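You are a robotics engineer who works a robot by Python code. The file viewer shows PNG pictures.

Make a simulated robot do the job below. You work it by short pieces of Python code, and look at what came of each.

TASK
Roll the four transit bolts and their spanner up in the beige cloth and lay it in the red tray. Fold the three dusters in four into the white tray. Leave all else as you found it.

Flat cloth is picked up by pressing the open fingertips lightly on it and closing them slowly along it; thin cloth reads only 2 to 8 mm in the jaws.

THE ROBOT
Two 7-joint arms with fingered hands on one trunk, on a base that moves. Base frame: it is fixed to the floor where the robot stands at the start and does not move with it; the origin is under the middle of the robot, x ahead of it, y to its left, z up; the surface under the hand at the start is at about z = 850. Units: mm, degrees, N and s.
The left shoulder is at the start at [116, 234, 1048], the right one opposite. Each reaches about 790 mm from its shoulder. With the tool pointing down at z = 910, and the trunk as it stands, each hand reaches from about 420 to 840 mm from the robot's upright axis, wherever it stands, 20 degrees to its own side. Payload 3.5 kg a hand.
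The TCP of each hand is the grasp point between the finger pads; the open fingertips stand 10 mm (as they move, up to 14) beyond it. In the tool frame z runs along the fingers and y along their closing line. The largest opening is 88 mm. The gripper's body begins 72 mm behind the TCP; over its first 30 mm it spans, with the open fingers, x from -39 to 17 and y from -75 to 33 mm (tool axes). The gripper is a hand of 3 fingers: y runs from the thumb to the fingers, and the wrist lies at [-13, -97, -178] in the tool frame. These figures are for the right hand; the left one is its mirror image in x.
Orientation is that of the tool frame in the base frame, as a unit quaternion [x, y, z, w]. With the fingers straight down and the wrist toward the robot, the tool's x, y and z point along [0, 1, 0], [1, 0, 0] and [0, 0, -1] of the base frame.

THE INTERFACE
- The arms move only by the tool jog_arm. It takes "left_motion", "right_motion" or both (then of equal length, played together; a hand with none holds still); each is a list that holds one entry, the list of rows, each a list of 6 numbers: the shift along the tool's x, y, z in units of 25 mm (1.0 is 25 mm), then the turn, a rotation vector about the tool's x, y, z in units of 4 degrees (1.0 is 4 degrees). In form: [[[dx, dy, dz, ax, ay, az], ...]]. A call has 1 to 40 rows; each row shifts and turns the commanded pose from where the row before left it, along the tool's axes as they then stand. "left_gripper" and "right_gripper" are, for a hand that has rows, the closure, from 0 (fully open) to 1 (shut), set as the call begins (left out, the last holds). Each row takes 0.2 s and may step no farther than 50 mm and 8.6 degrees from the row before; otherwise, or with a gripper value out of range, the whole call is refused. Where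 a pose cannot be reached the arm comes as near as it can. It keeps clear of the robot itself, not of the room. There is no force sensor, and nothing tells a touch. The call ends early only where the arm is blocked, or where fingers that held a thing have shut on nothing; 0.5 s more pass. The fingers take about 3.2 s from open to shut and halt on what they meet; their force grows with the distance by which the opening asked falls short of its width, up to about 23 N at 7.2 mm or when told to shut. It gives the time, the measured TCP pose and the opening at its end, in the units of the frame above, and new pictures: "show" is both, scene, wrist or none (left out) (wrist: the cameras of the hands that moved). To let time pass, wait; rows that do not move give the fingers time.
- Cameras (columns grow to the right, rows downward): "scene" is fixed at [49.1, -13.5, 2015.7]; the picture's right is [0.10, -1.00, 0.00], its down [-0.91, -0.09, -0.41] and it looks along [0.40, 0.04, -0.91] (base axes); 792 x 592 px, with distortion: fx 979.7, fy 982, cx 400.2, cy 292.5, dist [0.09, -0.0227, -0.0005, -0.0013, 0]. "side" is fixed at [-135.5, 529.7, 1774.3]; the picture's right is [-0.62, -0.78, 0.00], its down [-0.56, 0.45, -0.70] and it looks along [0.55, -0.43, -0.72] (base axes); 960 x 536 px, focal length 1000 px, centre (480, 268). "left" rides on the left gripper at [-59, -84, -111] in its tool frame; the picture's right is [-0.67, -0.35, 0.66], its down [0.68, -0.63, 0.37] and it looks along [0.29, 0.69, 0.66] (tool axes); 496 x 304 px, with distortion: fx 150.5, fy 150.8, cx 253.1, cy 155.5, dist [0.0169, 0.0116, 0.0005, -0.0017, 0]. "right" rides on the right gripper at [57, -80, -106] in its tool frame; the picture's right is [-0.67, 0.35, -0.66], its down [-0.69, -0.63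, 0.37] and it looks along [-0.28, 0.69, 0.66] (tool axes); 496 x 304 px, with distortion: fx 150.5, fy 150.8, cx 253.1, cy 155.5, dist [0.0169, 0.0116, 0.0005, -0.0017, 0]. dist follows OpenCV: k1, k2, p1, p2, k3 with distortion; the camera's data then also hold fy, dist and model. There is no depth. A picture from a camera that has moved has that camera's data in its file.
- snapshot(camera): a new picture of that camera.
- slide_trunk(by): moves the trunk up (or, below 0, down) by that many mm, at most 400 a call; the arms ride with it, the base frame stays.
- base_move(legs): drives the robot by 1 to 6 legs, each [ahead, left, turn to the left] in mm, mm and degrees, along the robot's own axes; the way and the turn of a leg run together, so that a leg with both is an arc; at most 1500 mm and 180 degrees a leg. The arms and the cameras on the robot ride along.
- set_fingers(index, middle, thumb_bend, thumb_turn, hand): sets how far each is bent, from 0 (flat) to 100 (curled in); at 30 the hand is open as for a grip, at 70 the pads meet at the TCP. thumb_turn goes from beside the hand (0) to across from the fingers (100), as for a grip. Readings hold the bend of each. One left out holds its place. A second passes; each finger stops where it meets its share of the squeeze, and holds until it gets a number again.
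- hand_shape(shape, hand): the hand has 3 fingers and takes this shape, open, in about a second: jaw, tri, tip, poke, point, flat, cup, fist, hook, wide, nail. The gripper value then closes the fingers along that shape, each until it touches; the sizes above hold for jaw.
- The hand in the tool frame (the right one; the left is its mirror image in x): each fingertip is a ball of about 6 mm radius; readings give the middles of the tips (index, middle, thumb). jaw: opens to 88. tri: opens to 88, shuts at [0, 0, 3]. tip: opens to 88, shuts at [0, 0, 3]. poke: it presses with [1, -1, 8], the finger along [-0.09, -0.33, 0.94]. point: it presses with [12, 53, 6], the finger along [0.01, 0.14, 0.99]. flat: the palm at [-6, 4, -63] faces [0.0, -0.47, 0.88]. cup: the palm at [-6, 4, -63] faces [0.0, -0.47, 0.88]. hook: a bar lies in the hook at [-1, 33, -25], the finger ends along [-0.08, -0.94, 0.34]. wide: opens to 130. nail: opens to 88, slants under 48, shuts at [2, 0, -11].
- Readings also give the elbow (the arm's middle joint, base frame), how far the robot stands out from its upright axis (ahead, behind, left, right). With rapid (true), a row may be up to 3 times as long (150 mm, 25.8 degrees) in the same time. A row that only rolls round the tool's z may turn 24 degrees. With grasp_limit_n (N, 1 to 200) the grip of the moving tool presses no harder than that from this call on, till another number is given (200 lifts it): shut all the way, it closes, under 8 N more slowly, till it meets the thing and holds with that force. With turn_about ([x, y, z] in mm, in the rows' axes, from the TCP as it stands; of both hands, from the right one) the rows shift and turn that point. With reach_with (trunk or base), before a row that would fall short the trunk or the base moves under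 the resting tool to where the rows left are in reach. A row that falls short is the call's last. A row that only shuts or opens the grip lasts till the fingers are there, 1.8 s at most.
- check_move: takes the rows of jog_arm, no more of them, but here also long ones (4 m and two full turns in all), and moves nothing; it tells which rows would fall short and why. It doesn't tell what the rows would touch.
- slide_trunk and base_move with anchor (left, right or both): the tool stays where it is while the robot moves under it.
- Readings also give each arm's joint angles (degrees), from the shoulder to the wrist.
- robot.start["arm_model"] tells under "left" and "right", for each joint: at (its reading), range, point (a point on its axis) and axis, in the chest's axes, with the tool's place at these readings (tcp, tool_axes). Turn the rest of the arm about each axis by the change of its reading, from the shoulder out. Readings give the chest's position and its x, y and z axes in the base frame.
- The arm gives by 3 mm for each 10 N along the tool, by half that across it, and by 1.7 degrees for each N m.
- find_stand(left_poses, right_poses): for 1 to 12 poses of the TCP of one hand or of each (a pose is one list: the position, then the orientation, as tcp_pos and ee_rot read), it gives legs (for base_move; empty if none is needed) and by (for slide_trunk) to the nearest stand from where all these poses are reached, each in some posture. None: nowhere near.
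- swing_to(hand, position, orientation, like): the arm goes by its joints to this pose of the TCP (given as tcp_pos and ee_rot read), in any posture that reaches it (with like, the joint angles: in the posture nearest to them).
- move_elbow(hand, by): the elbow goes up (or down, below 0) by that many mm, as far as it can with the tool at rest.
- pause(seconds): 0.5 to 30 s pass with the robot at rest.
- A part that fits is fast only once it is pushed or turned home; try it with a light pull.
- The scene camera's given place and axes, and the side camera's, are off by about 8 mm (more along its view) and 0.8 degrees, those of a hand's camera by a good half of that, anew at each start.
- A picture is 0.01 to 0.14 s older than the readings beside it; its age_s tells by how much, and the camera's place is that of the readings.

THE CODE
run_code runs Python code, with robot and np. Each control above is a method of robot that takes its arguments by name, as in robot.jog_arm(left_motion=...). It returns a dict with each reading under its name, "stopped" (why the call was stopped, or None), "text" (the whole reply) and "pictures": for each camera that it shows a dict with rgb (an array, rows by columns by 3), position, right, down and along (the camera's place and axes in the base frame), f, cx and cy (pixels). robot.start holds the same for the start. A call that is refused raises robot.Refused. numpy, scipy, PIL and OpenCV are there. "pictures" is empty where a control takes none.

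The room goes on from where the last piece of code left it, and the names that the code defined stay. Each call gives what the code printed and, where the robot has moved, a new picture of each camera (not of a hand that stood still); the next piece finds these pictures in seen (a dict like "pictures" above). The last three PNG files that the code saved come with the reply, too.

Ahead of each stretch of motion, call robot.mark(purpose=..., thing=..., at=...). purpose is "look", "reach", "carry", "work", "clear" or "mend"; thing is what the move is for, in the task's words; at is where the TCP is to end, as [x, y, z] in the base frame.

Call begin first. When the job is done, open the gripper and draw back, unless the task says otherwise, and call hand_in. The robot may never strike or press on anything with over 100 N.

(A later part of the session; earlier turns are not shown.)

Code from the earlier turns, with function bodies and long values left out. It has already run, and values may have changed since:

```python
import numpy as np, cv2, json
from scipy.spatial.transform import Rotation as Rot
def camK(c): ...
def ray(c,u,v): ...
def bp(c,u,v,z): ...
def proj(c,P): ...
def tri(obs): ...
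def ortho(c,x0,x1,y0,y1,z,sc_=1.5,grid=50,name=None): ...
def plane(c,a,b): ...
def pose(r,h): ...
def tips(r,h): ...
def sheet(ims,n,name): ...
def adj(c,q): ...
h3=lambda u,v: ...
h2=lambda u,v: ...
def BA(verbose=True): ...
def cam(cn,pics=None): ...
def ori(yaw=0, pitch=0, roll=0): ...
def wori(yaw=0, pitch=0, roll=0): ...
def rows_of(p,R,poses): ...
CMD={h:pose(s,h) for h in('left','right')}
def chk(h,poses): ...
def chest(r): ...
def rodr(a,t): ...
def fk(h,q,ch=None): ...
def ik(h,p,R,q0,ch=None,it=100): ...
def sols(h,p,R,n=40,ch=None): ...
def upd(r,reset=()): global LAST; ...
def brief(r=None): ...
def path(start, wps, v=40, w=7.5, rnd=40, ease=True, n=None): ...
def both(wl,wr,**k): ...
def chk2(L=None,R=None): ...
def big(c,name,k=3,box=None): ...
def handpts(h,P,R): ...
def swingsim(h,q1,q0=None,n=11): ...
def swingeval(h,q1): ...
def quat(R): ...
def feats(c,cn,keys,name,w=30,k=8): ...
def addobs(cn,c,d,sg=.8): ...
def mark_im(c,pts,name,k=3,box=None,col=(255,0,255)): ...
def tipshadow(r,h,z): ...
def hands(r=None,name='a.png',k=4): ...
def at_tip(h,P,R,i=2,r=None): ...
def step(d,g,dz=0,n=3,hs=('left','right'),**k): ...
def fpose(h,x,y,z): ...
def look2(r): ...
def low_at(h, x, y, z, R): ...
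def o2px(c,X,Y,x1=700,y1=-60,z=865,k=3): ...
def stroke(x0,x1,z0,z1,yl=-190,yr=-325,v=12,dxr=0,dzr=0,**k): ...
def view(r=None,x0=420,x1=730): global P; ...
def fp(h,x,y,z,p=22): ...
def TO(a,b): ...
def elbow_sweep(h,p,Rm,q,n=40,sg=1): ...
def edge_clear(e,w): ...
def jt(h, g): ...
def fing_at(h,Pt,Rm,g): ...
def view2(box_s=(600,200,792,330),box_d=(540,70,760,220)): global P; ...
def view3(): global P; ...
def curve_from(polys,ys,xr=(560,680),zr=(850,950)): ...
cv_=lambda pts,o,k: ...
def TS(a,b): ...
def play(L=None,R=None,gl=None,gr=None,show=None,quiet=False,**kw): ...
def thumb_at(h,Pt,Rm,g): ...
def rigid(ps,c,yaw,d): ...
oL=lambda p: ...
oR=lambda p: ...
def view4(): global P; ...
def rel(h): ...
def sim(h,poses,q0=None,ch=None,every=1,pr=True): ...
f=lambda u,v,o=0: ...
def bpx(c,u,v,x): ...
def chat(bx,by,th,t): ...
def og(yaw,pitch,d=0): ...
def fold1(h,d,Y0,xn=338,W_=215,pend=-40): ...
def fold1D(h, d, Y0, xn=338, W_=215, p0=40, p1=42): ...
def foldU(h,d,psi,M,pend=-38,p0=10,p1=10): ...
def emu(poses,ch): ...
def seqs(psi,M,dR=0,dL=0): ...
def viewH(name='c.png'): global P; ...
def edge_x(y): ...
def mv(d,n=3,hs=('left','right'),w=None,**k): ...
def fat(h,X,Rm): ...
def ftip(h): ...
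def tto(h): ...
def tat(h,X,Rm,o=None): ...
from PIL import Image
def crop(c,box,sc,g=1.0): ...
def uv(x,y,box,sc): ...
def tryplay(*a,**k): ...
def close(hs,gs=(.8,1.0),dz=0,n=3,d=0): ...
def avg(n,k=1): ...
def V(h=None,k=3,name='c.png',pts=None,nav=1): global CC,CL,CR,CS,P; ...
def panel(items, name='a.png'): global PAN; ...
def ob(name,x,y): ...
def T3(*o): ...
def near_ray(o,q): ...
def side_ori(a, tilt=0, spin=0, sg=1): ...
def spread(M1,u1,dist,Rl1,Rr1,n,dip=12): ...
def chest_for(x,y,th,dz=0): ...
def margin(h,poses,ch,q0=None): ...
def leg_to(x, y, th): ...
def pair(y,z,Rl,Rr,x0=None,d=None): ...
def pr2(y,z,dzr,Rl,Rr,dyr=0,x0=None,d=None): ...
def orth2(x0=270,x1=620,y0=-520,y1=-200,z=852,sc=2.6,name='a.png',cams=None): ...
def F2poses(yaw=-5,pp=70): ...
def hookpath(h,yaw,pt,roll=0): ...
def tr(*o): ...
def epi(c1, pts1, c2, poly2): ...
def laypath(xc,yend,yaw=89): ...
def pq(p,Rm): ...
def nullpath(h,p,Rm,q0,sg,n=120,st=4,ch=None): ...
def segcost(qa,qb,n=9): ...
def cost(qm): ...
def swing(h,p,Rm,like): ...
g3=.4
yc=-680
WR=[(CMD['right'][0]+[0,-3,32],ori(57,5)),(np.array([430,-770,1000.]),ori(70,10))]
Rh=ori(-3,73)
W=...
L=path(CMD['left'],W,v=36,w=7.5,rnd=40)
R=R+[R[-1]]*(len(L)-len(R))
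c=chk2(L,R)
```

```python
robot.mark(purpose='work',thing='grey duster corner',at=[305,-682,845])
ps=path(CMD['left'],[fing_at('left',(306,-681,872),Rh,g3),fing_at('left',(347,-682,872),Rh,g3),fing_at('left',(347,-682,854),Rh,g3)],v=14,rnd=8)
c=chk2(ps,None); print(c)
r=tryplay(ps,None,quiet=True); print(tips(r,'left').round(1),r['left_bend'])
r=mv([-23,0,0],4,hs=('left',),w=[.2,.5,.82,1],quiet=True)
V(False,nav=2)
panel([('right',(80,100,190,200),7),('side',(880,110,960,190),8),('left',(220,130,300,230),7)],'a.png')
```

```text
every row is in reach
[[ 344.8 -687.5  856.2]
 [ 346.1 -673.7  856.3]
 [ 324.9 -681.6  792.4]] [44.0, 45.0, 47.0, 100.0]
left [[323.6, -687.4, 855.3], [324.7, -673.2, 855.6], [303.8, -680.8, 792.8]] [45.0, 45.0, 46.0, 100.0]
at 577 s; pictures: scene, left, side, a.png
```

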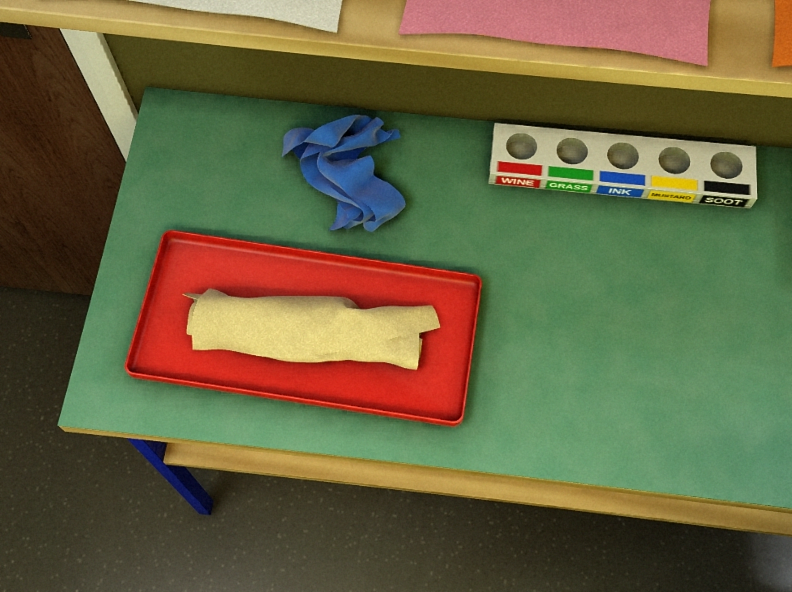

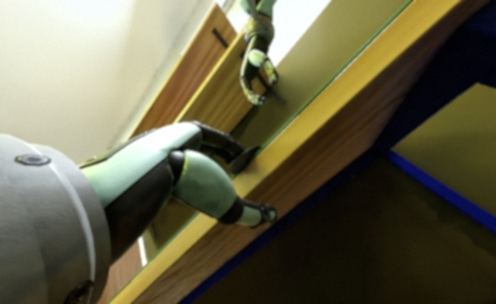

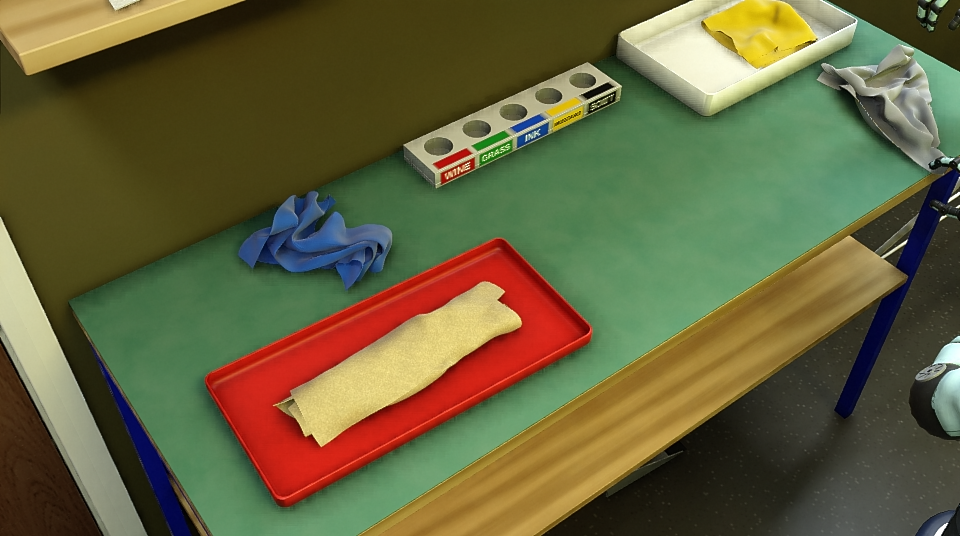

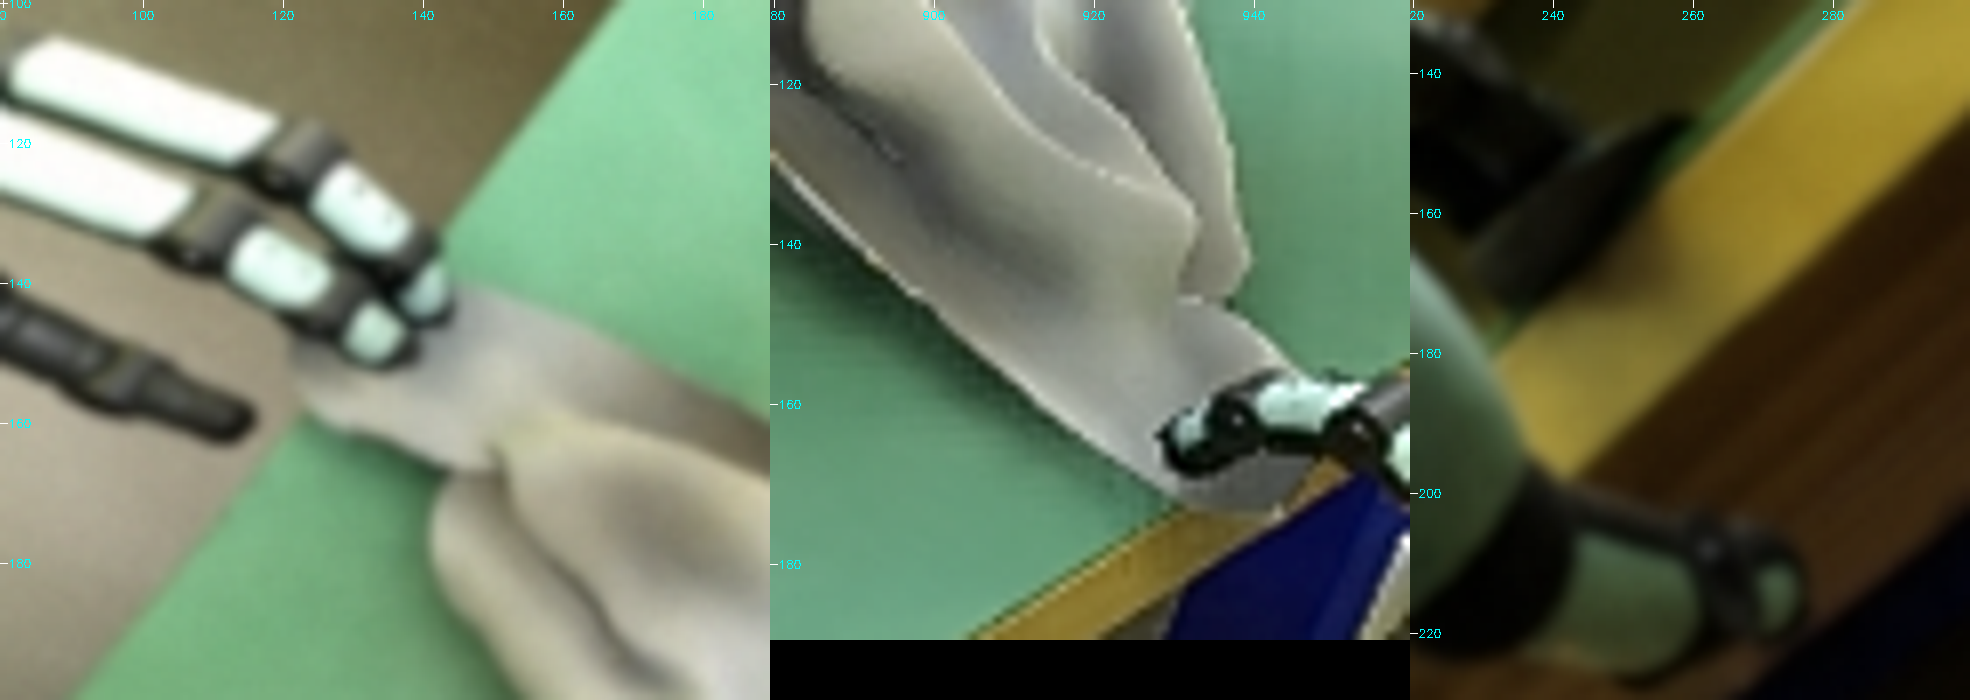

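```python
Rh2=ori(-3,56)
W=[fing_at('left',(324+.5*i,-681,855+.3*i),ori(-3,73-17*(i+1)/6),g3+(.74-g3)*(i+1)/6) for i in range(6)]
r=tryplay(W,None,gl=.74,quiet=True); print(tips(r,'left').round(1))
W=[thumb_at('left',(311,-682,840),Rh2,.78),thumb_at('left',(313,-682,850),Rh2,.82),thumb_at('left',(316,-682,857),Rh2,.85),thumb_at('left',(321,-682,858),Rh2,.85)]
r=tryplay(W,None,gl=.85,quiet=True); print(tips(r,'left').round(1))
V(False,nav=2)
panel([('right',(80,100,190,200),7),('side',(880,110,960,190),8),('left',(220,130,300,230),7)],'a.png')
```

```text
[[ 324.  -687.1  855.9]
 [ 325.8 -673.4  855.9]
 [ 306.4 -681.6  831.7]]
[[ 334.9 -687.2  877.4]
 [ 334.7 -672.4  876.8]
 [ 320.3 -681.   857.8]]
at 580 s; pictures: scene, left, side, a.png
```

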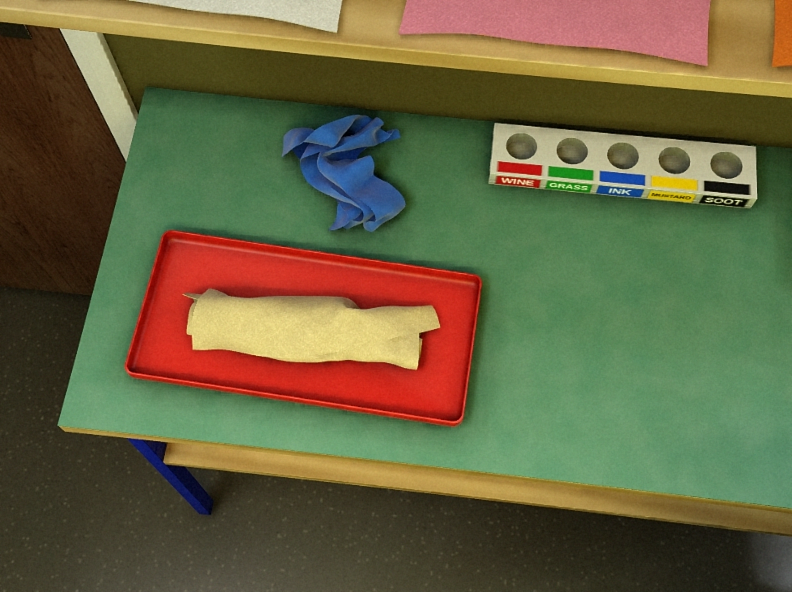

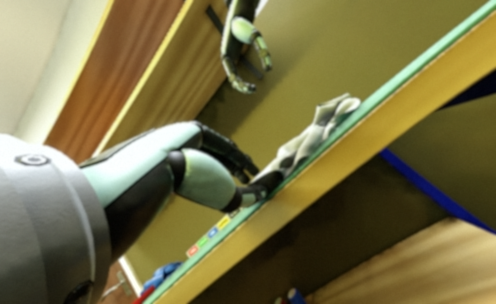

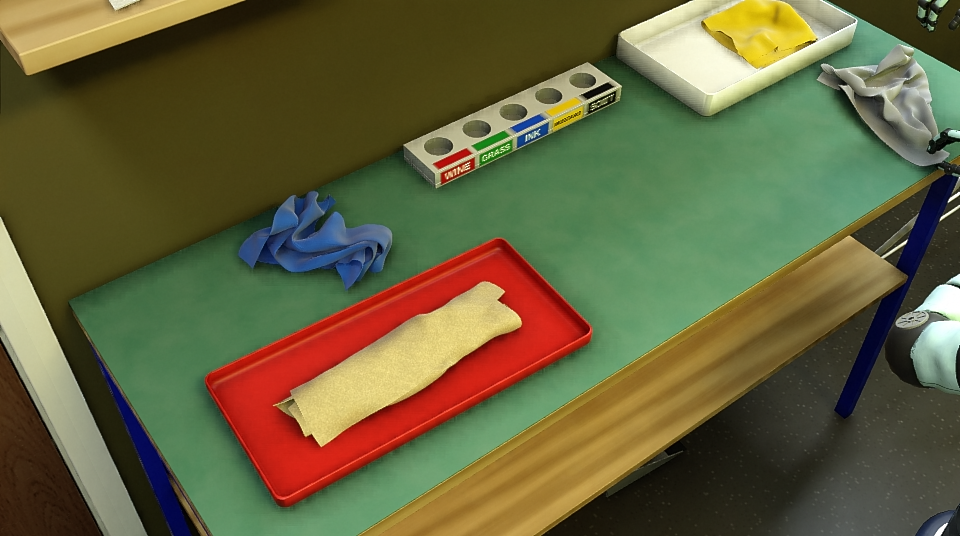

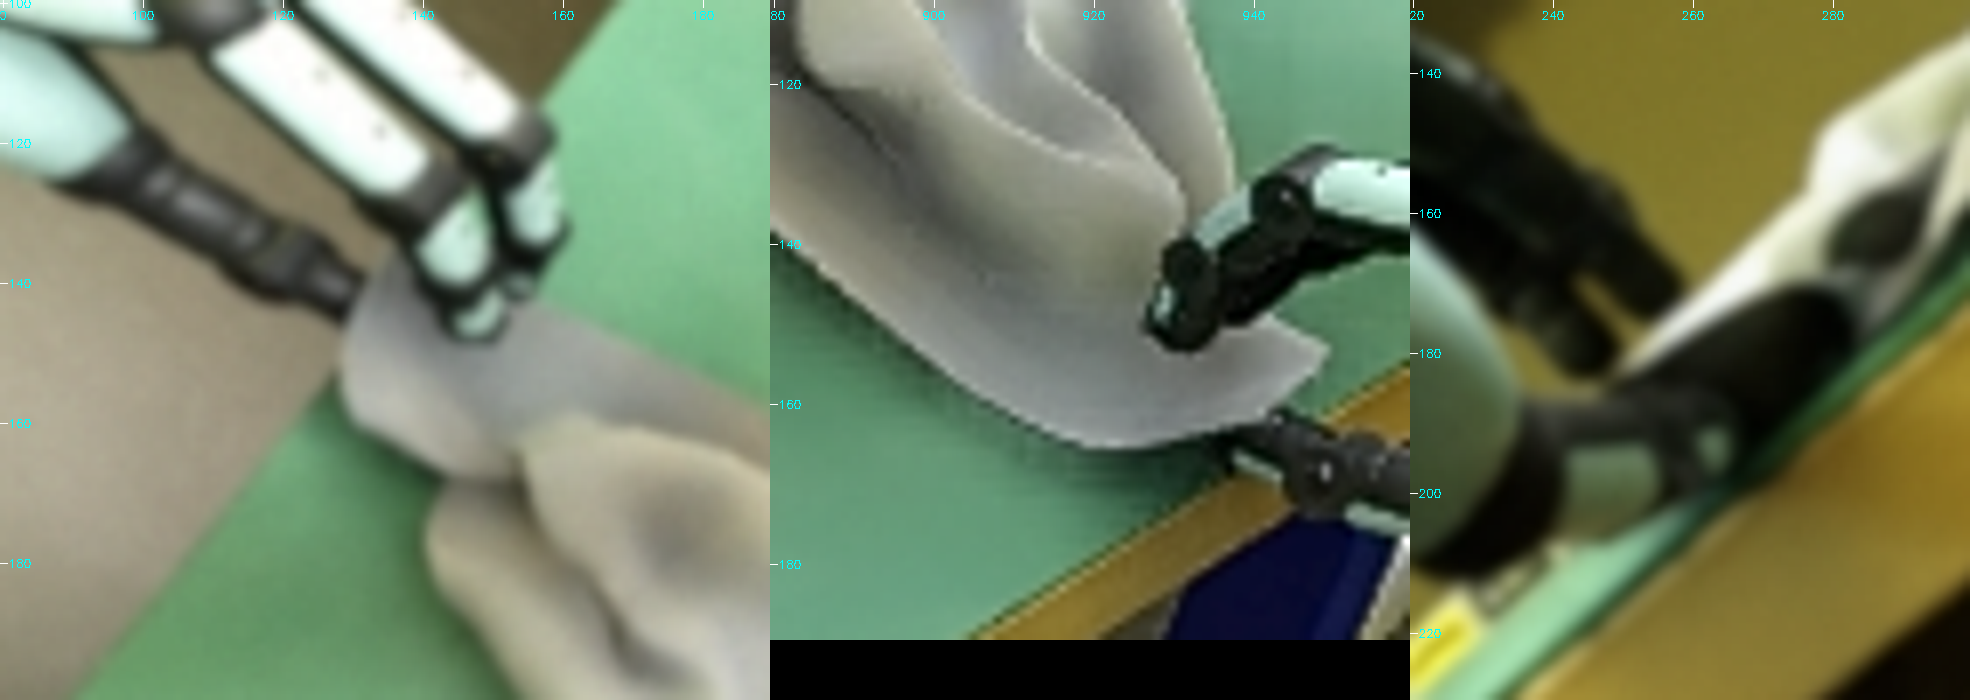

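```python
Rh3=ori(-3,18)
W=[thumb_at('left',(320,-681,858),ori(-3,56-38*(i+1)/6),.85) for i in range(6)]+[fing_at('left',(344,-680,861),Rh3,.85)]
W2=[fing_at('left',(343.5,-680,860.5),Rh3,.85+.15*(i+1)/3) for i in range(3)]
c=chk2(W+W2,None); print(c)
if 'every row' in c:
    r=tryplay(W,None,quiet=True); print(tips(r,'left').round(1))
    V(False,nav=1); panel([('right',(80,100,190,200),7),('side',(880,110,960,190),8),('left',(220,130,300,230),7)],'b.png')
    r=tryplay(W2,None,gl=1.0,quiet=True); print(r['left_gripper_width'],tips(r,'left').round(1))
V(False,nav=2)
panel([('right',(80,100,190,200),7),('side',(880,110,960,190),8),('left',(220,130,300,230),7)],'a.png')
```

```text
every row is in reach
[[ 342.  -686.7  862.4]
 [ 341.7 -671.9  862.6]
 [ 318.7 -680.   856.2]]
3.4 [[ 336.5 -686.6  861.4]
 [ 336.1 -672.4  859.7]
 [ 320.1 -680.1  855.6]]
at 582 s; pictures: scene, left, side, b.png, a.png
```

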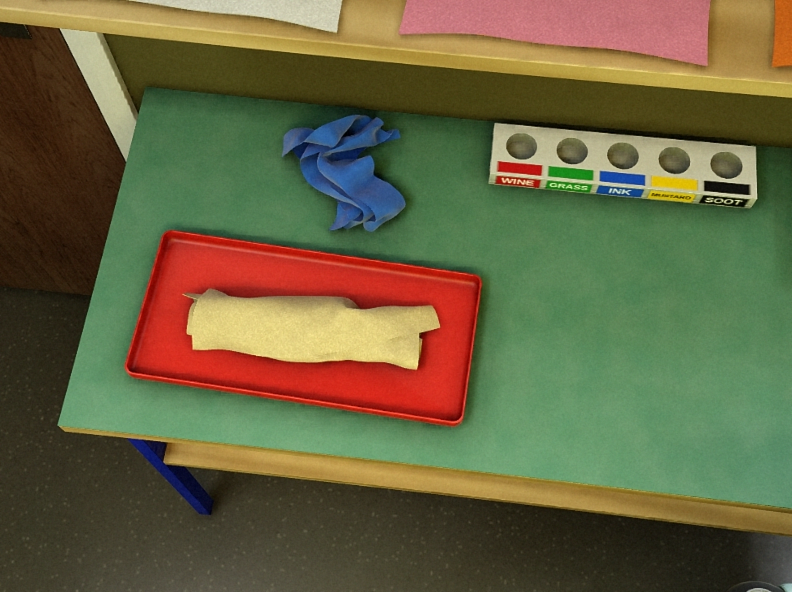

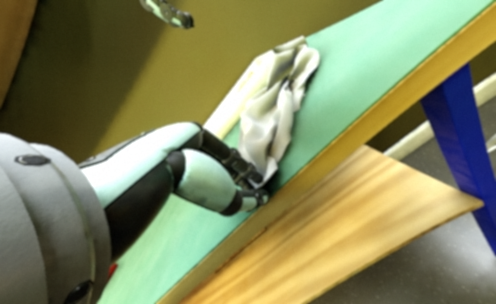

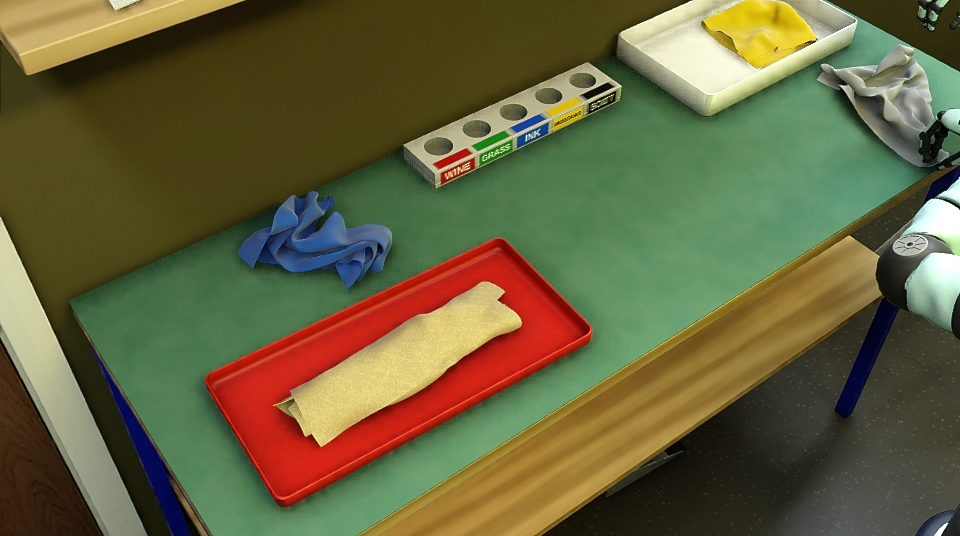

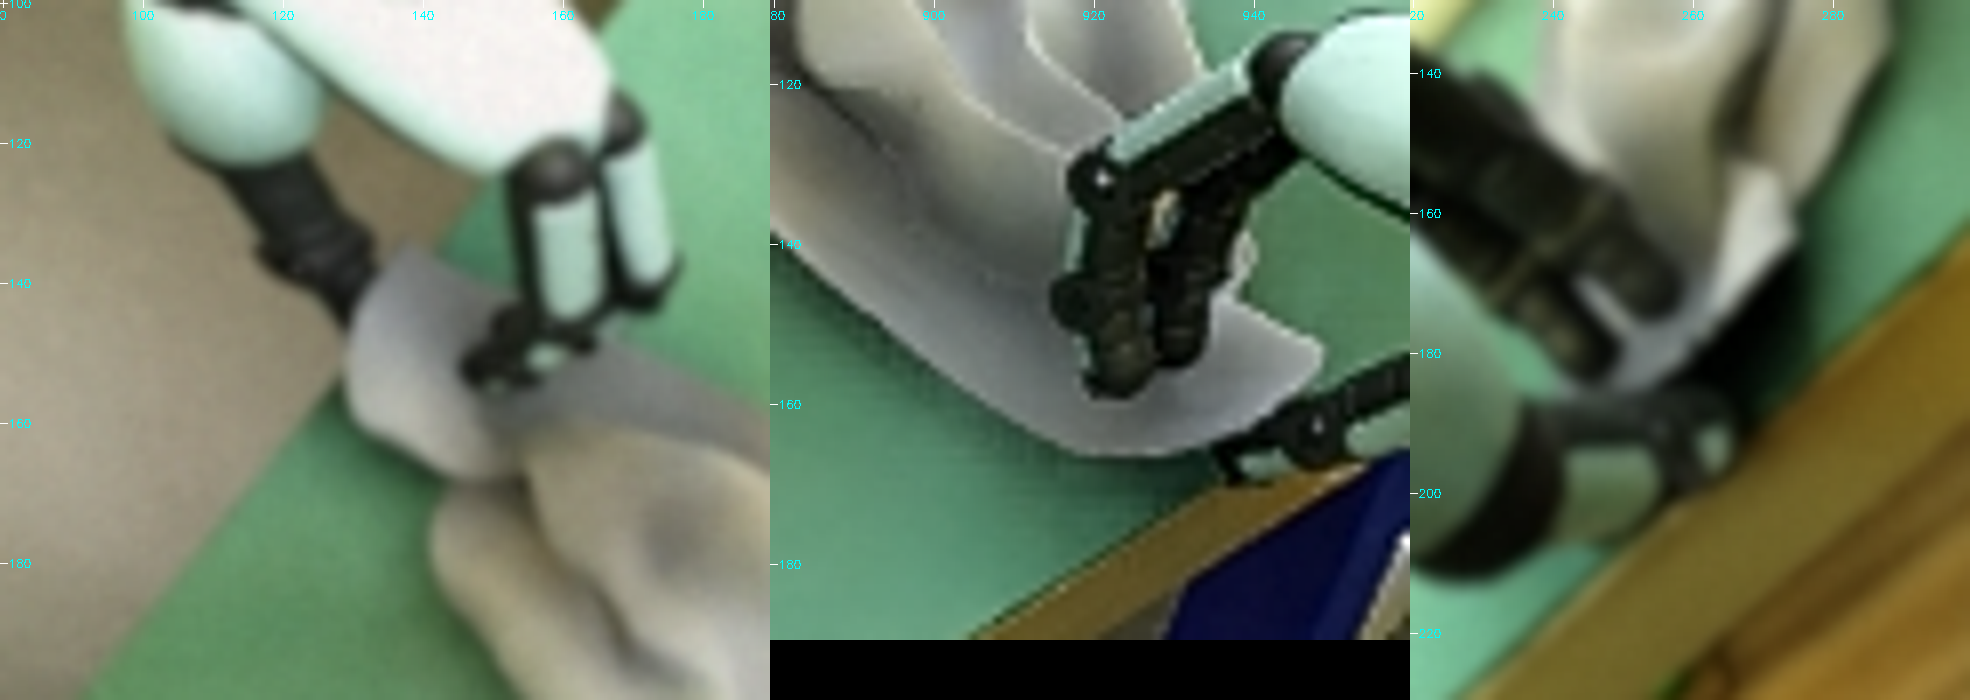

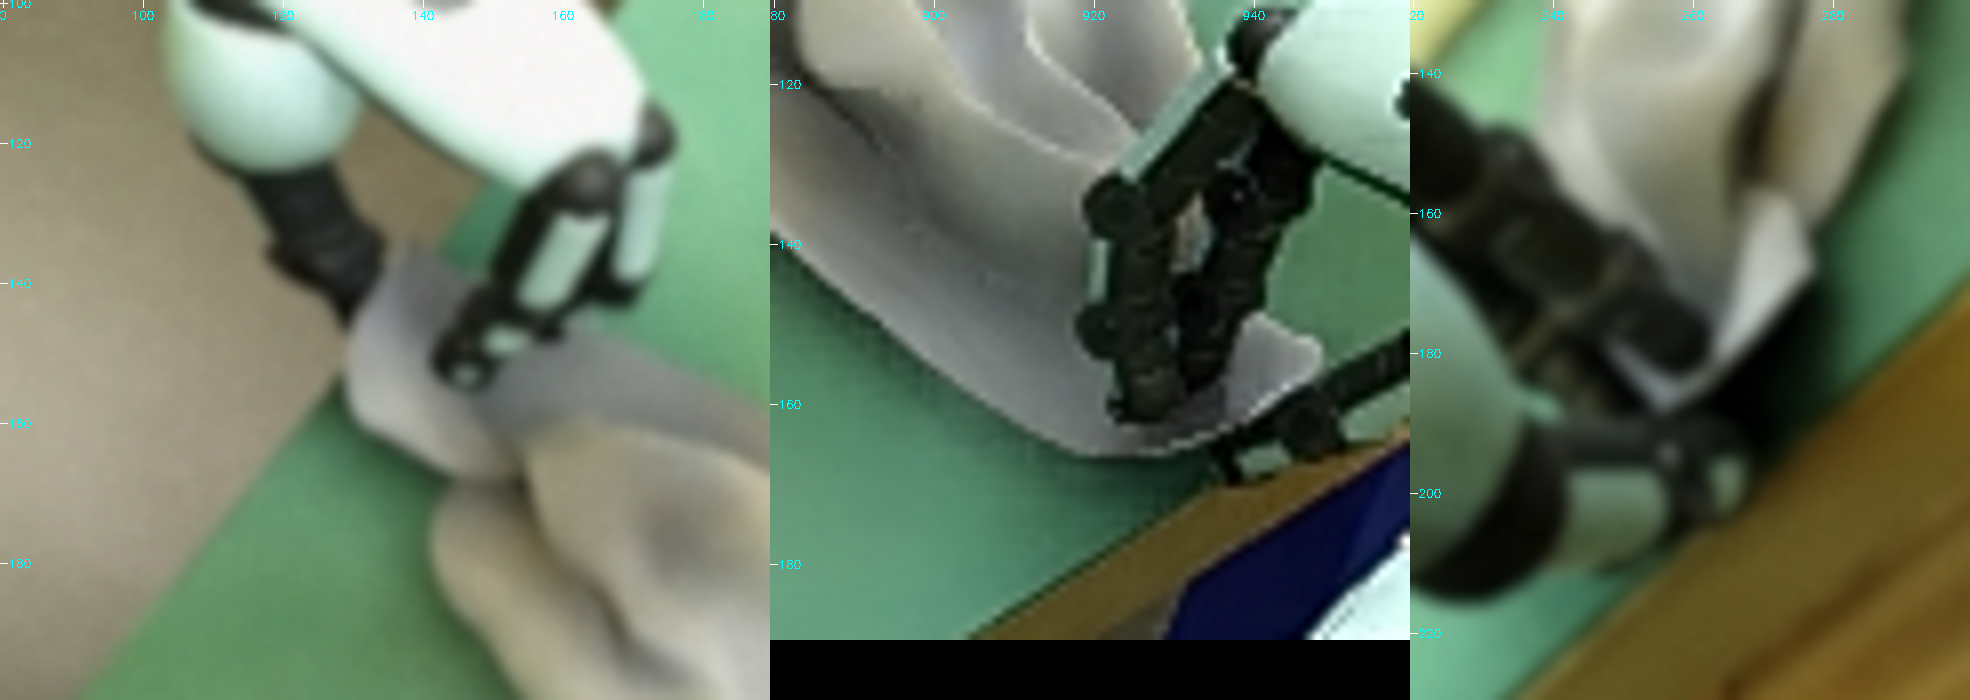

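```python
r=mv([0,0,4],3,hs=('left',),quiet=True); print(r['left_gripper_width'])
robot.mark(purpose='carry',thing='grey duster',at=[420,-520,1200])
r=mv([3,4,30],3,hs=('left',),quiet=True); print(r['left_gripper_width'])
V(False,nav=2)
panel([('right',(80,80,190,200),6),('side',(880,90,960,190),7),('left',(220,130,300,230),7)],'a.png')
```

```text
left [[332.3, -685.3, 863.5], [330.9, -671.6, 863.8], [326.7, -680.6, 861.2]] [72.0, 74.0, 67.0, 100.0]
0.0
left [[335.6, -681.6, 893.2], [334.2, -667.9, 893.5], [330.0, -676.9, 890.9]] [72.0, 74.0, 67.0, 100.0]
0.0
at 586 s; pictures: scene, left, side, a.png
```

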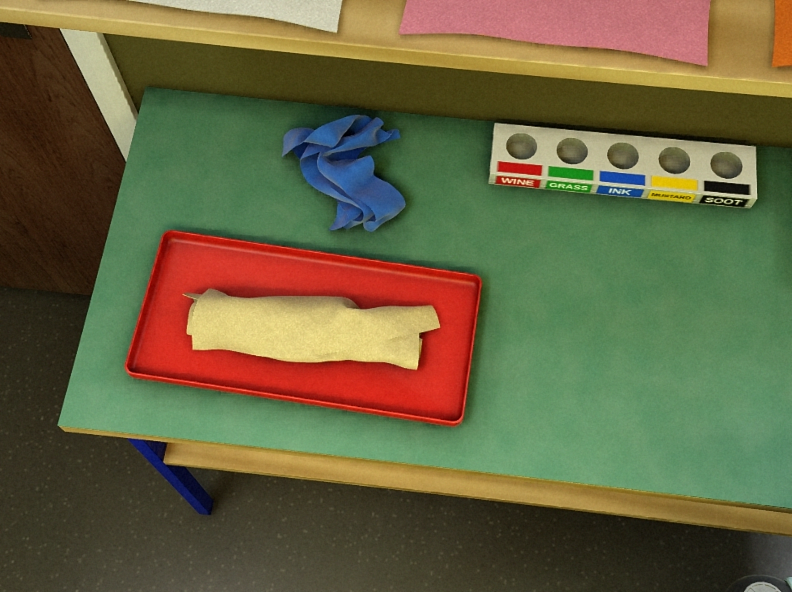

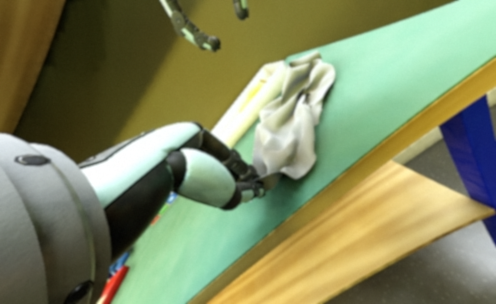

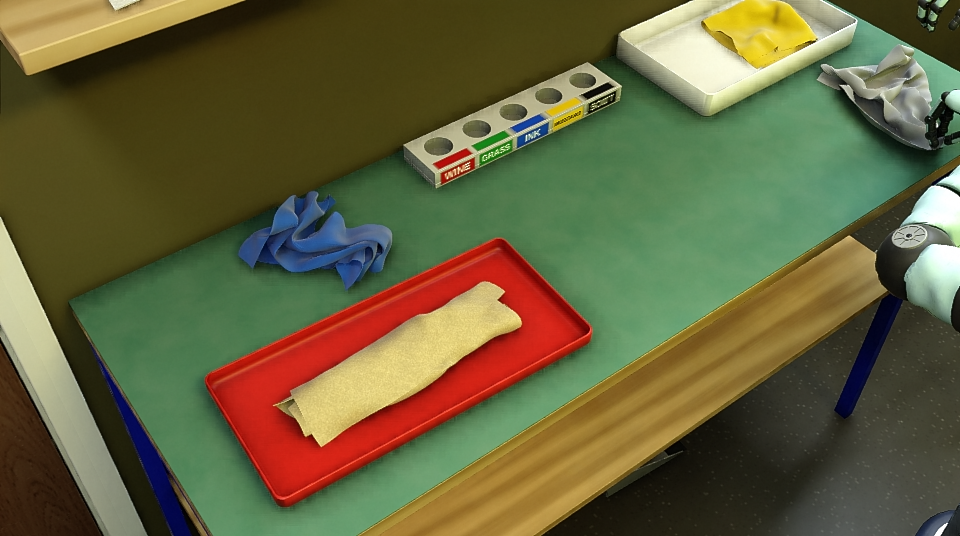

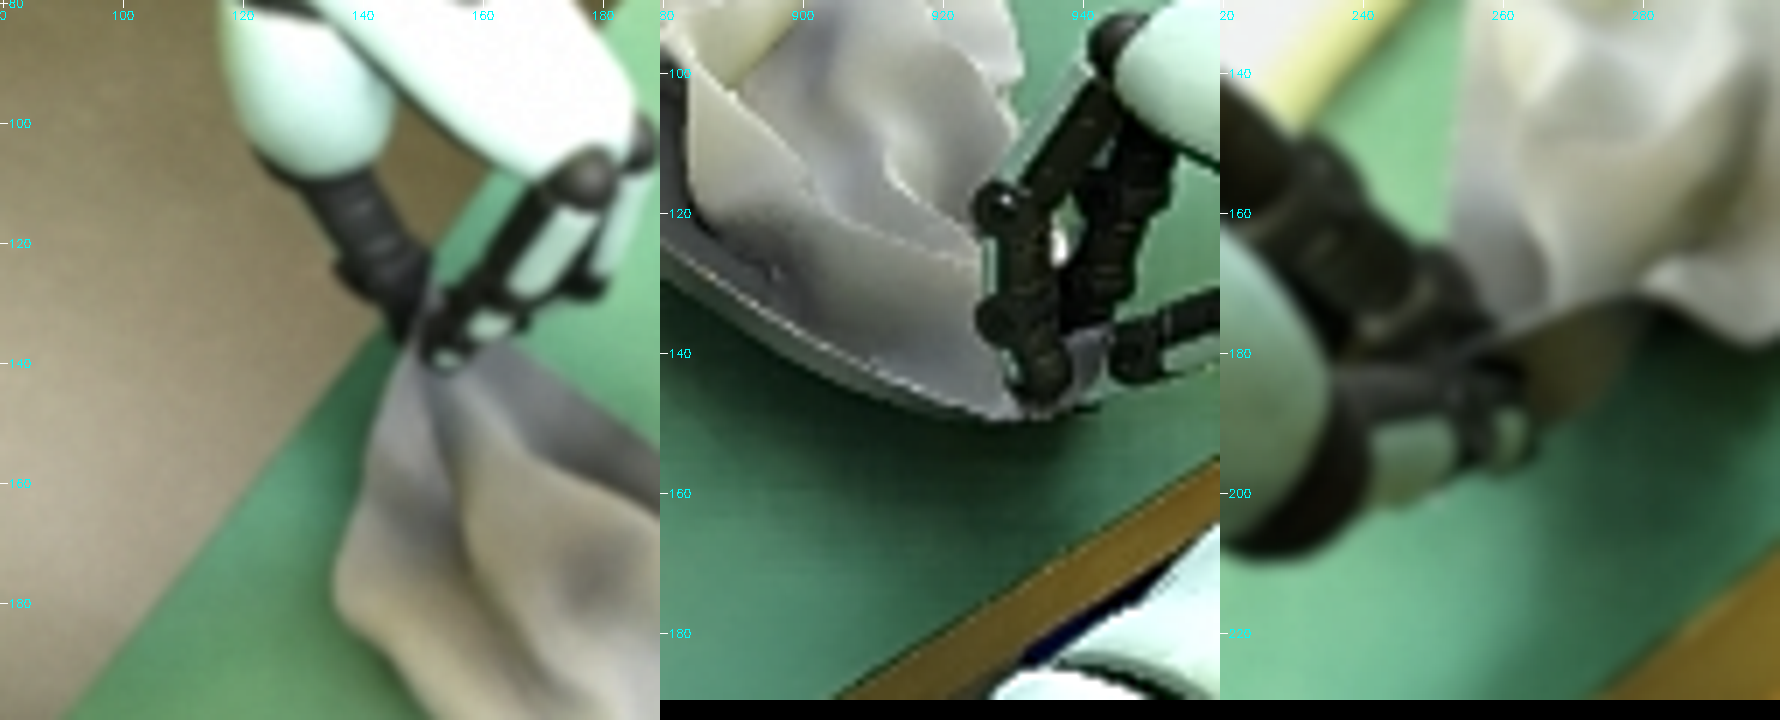

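```python
Rs=side_ori(70,22,0,-1)
WL=[(np.array([380,-640,1020.]),ori(-3,18)),(np.array([420,-500,1205.]),ori(0,20))]
WR=[(np.array([400,-700,1000.]),Rs)]
L=path(CMD['left'],WL,v=24,rnd=60); R=path(CMD['right'],[(np.array([420,-780,1005.]),side_ori(90,55,0,-1)@Rot.from_euler('z',-25,degrees=True).as_matrix())]*0+[(np.array([425,-780,1005.]),Rot.from_matrix(CMD['right'][1]).__mul__(Rot.from_rotvec(.6*Rot.from_matrix(CMD['right'][1].T@Rs).as_rotvec())).as_matrix())]+WR,n=len(L))
c=chk2(L,R); print(len(L),c)
o=sim('right',R,every=4); o=sim('left',L,every=4)
```

```text
17 every row is in reach
  r [ 430 -771 1000] e 0.001 [ 61  91 -25  97 145 -77 -11] el [  159 -1037  1072] wr [ 397 -898 1155]
  r [ 428 -775 1002] e 0.000 [ 44 100 -19 101 152 -54  -7] el [  118 -1055  1093] wr [ 373 -927 1125]
  r [ 425 -779 1005] e 0.000 [-13 106  28 106 159 -31  -3] el [   81 -1064  1114] wr [ 339 -939 1095]
  r [ 413 -740 1003] e 0.001 [-57 106  67 120  71  -7  96] el [   70 -1063  1127] wr [ 290 -888 1069]
  r [ 400 -700 1000] e 0.001 [ 18 107  -4 136  30 -35 172] el [   94 -1059  1116] wr [ 251 -826 1055]
  l [ 343 -674  908] e 0.000 [  91    0  -58   94   59 -127  118] el [ 184 -381  958] wr [ 197 -654 1047]
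  l [ 371 -646  994] e 0.000 [  98    3  -47   92   68 -130  112] el [ 197 -371 1003] wr [ 225 -626 1133]
  l [ 391 -600 1072] e 0.000 [ 104    8  -38   90   75 -134  107] el [ 203 -350 1045] wr [ 243 -582 1210]
  l [ 407 -544 1146] e 0.000 [ 110   15  -30   86   81 -137  101] el [ 203 -325 1087] wr [ 257 -529 1282]
  l [ 420 -500 1205] e 0.000 [ 115   19  -25   79   83 -135   92] el [ 197 -312 1123] wr [ 268 -487 1339]
at 586 s; pictures: scene, side
```

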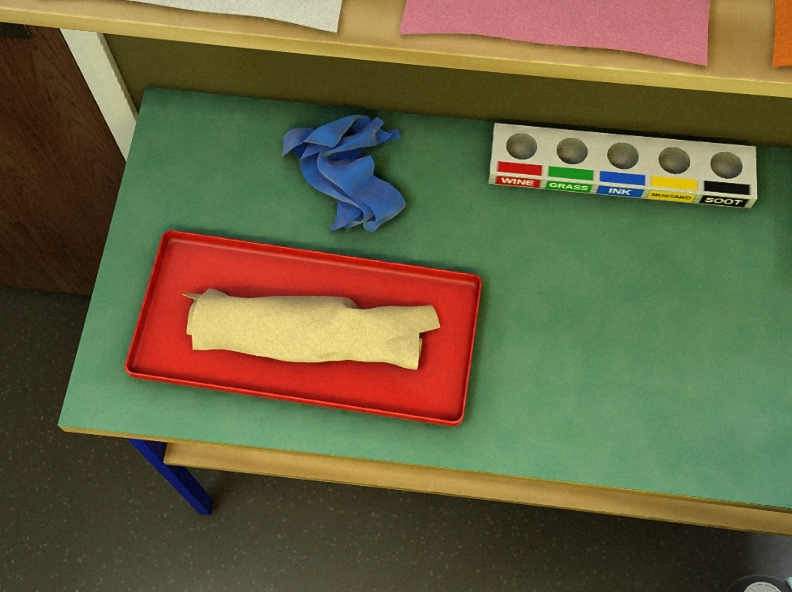

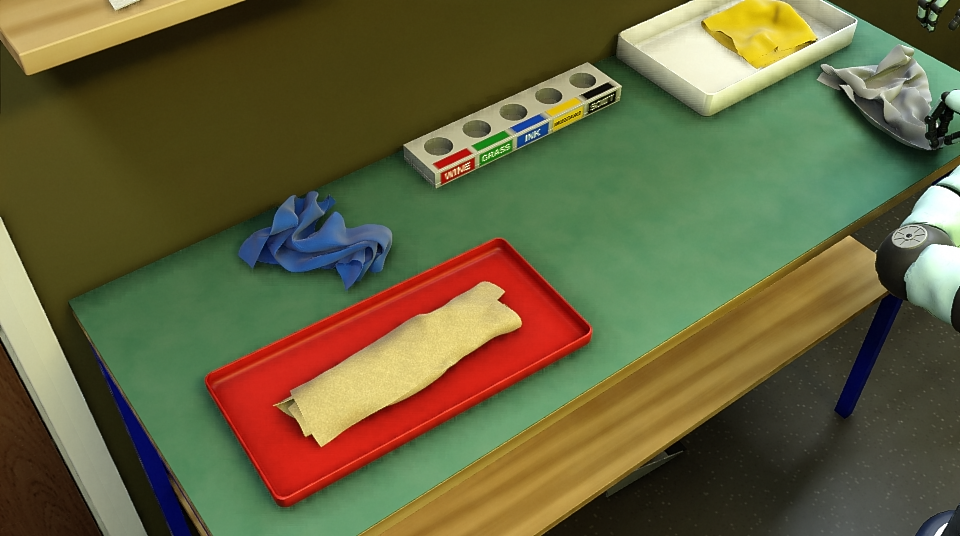

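```python
Rs=side_ori(65,25,0,-1)
WL=[(np.array([380,-620,1020.]),ori(-3,18)),(np.array([430,-400,1205.]),ori(0,20))]
L=path(CMD['left'],WL,v=25,rnd=60)
R=path(CMD['right'],[(np.array([420,-610,995.]),Rs)],n=len(L)-5); R=[CMD['right']]*5+R
c=chk2(L,R); print(len(L),c)
o=sim('right',R,every=4)
if 'every row' in c: r=tryplay(L,R)
V(None,nav=3)
```

```text
19 every row is in reach
  r [ 430 -770 1000] e 0.000 [ 63  90 -26  96 145 -80 -12] el [  164 -1034  1071] wr [ 399 -893 1158]
  r [ 430 -770 1000] e 0.000 [ 63  90 -26  96 145 -80 -12] el [  164 -1034  1071] wr [ 399 -893 1158]
  r [ 427 -725  999] e 0.000 [ 55  95 -26 107 135 -50   8] el [  142 -1046  1078] wr [ 368 -875 1123]
  r [ 424 -675  997] e 0.000 [ 61  98 -39 123  83 -26  76] el [  137 -1046  1092] wr [ 321 -826 1085]
  r [ 421 -624  995] e 0.000 [ 57  79 -31 134  51 -65 148] el [  187 -1017  1014] wr [ 273 -747 1062]
  r [ 420 -610  995] e 0.000 [ 59  72 -31 135  51 -80 162] el [ 208 -993  987] wr [ 262 -720 1059]
t 589.7 stopped None base [-162.1, -574.5, 12.1] chest [-107.6, -562.0, 1044.4]
  left [ 428.9 -399.3 1205.4] err [-1.1  0.7  0.4] 0.3 w 0.0 q [113, 38, -31, 85, 91, -124, 85] el [173.0, -215.0, 1134.0]
  right [ 420.3 -610.1  995.2] err [ 0.3 -0.1  0.2] 0.5 w 31.5 q [58, 72, -29, 136, 52, -80, 161] el [204.0, -994.0, 989.0]
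at 591 s; pictures: scene, right, left, side, c.png
```

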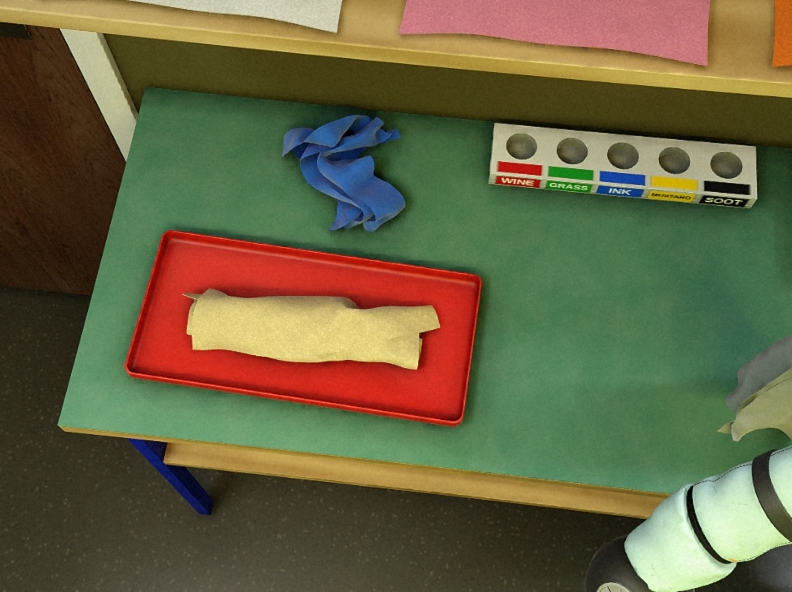

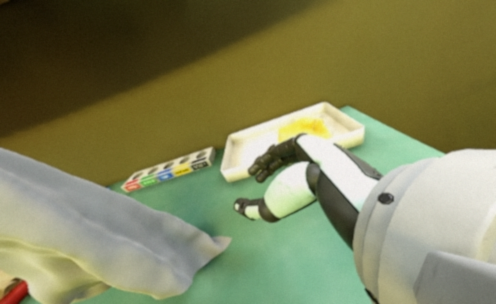

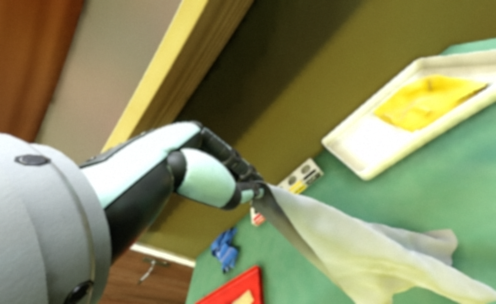

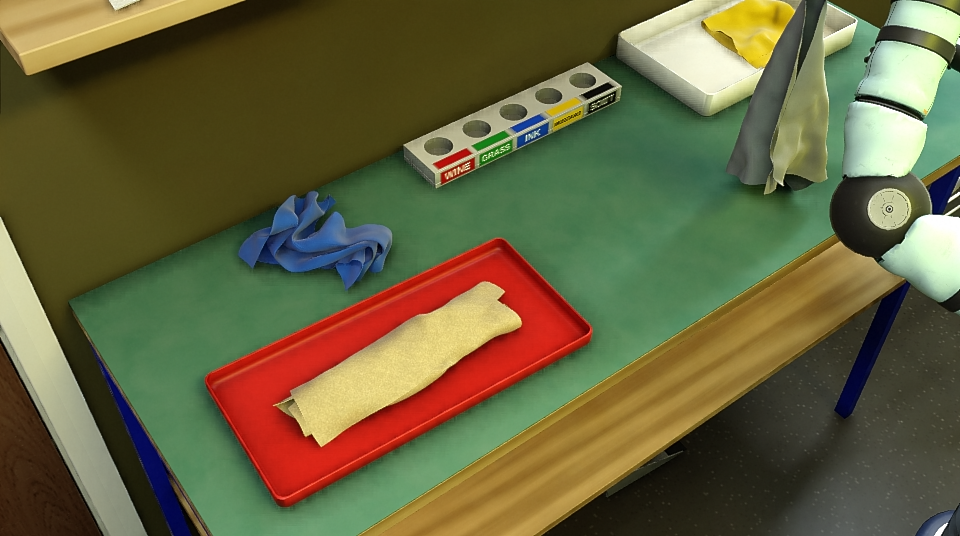

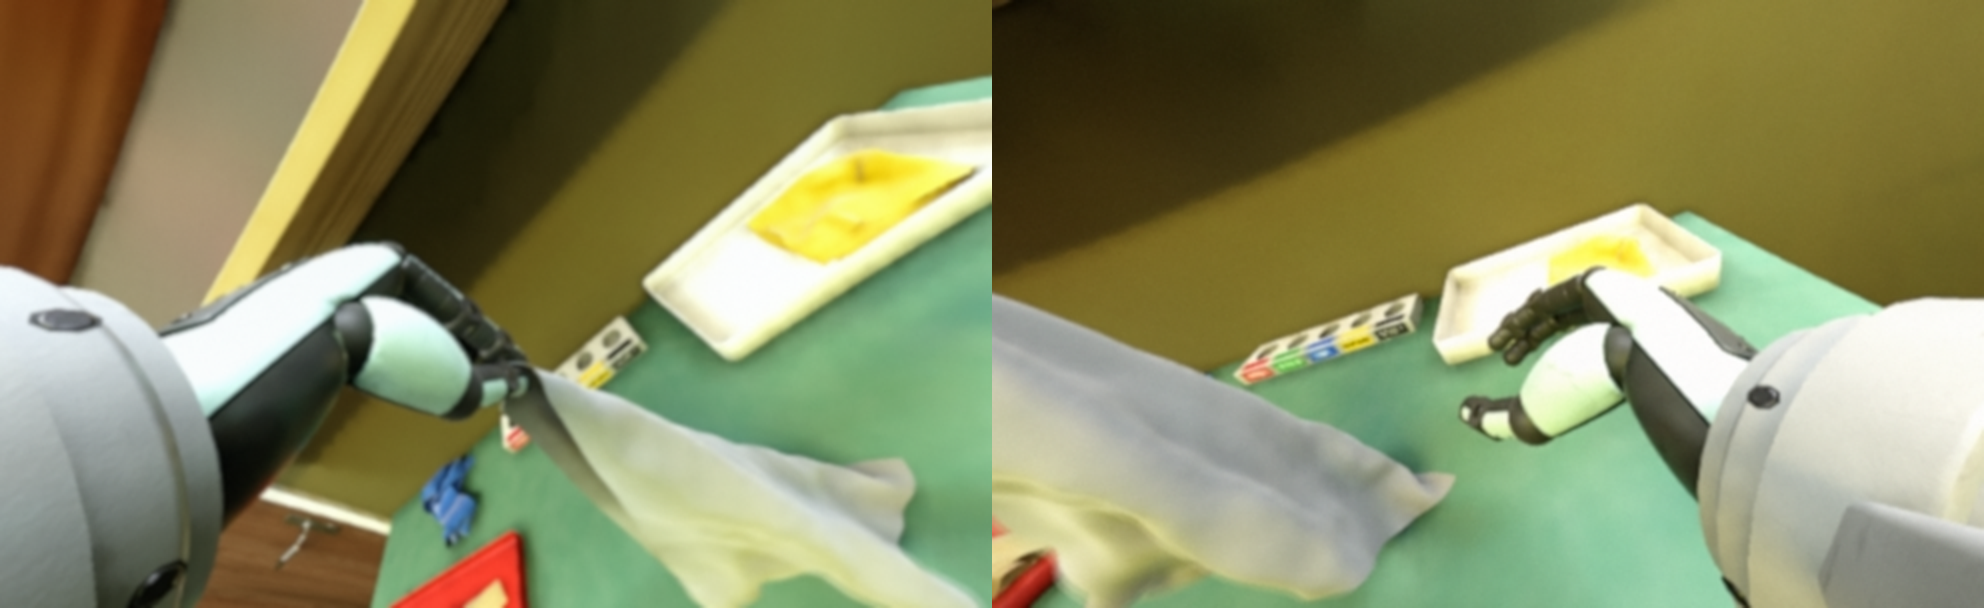

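```python
V(False,nav=5)
panel([('side',(715,0,850,205),4),('scene',(700,325,792,450),6),('right',(0,140,240,304),3)],'a.png')
panel([('left',(240,160,496,304),6)],'b.png')
```

```text
at 592 s; pictures: a.png, b.png
```

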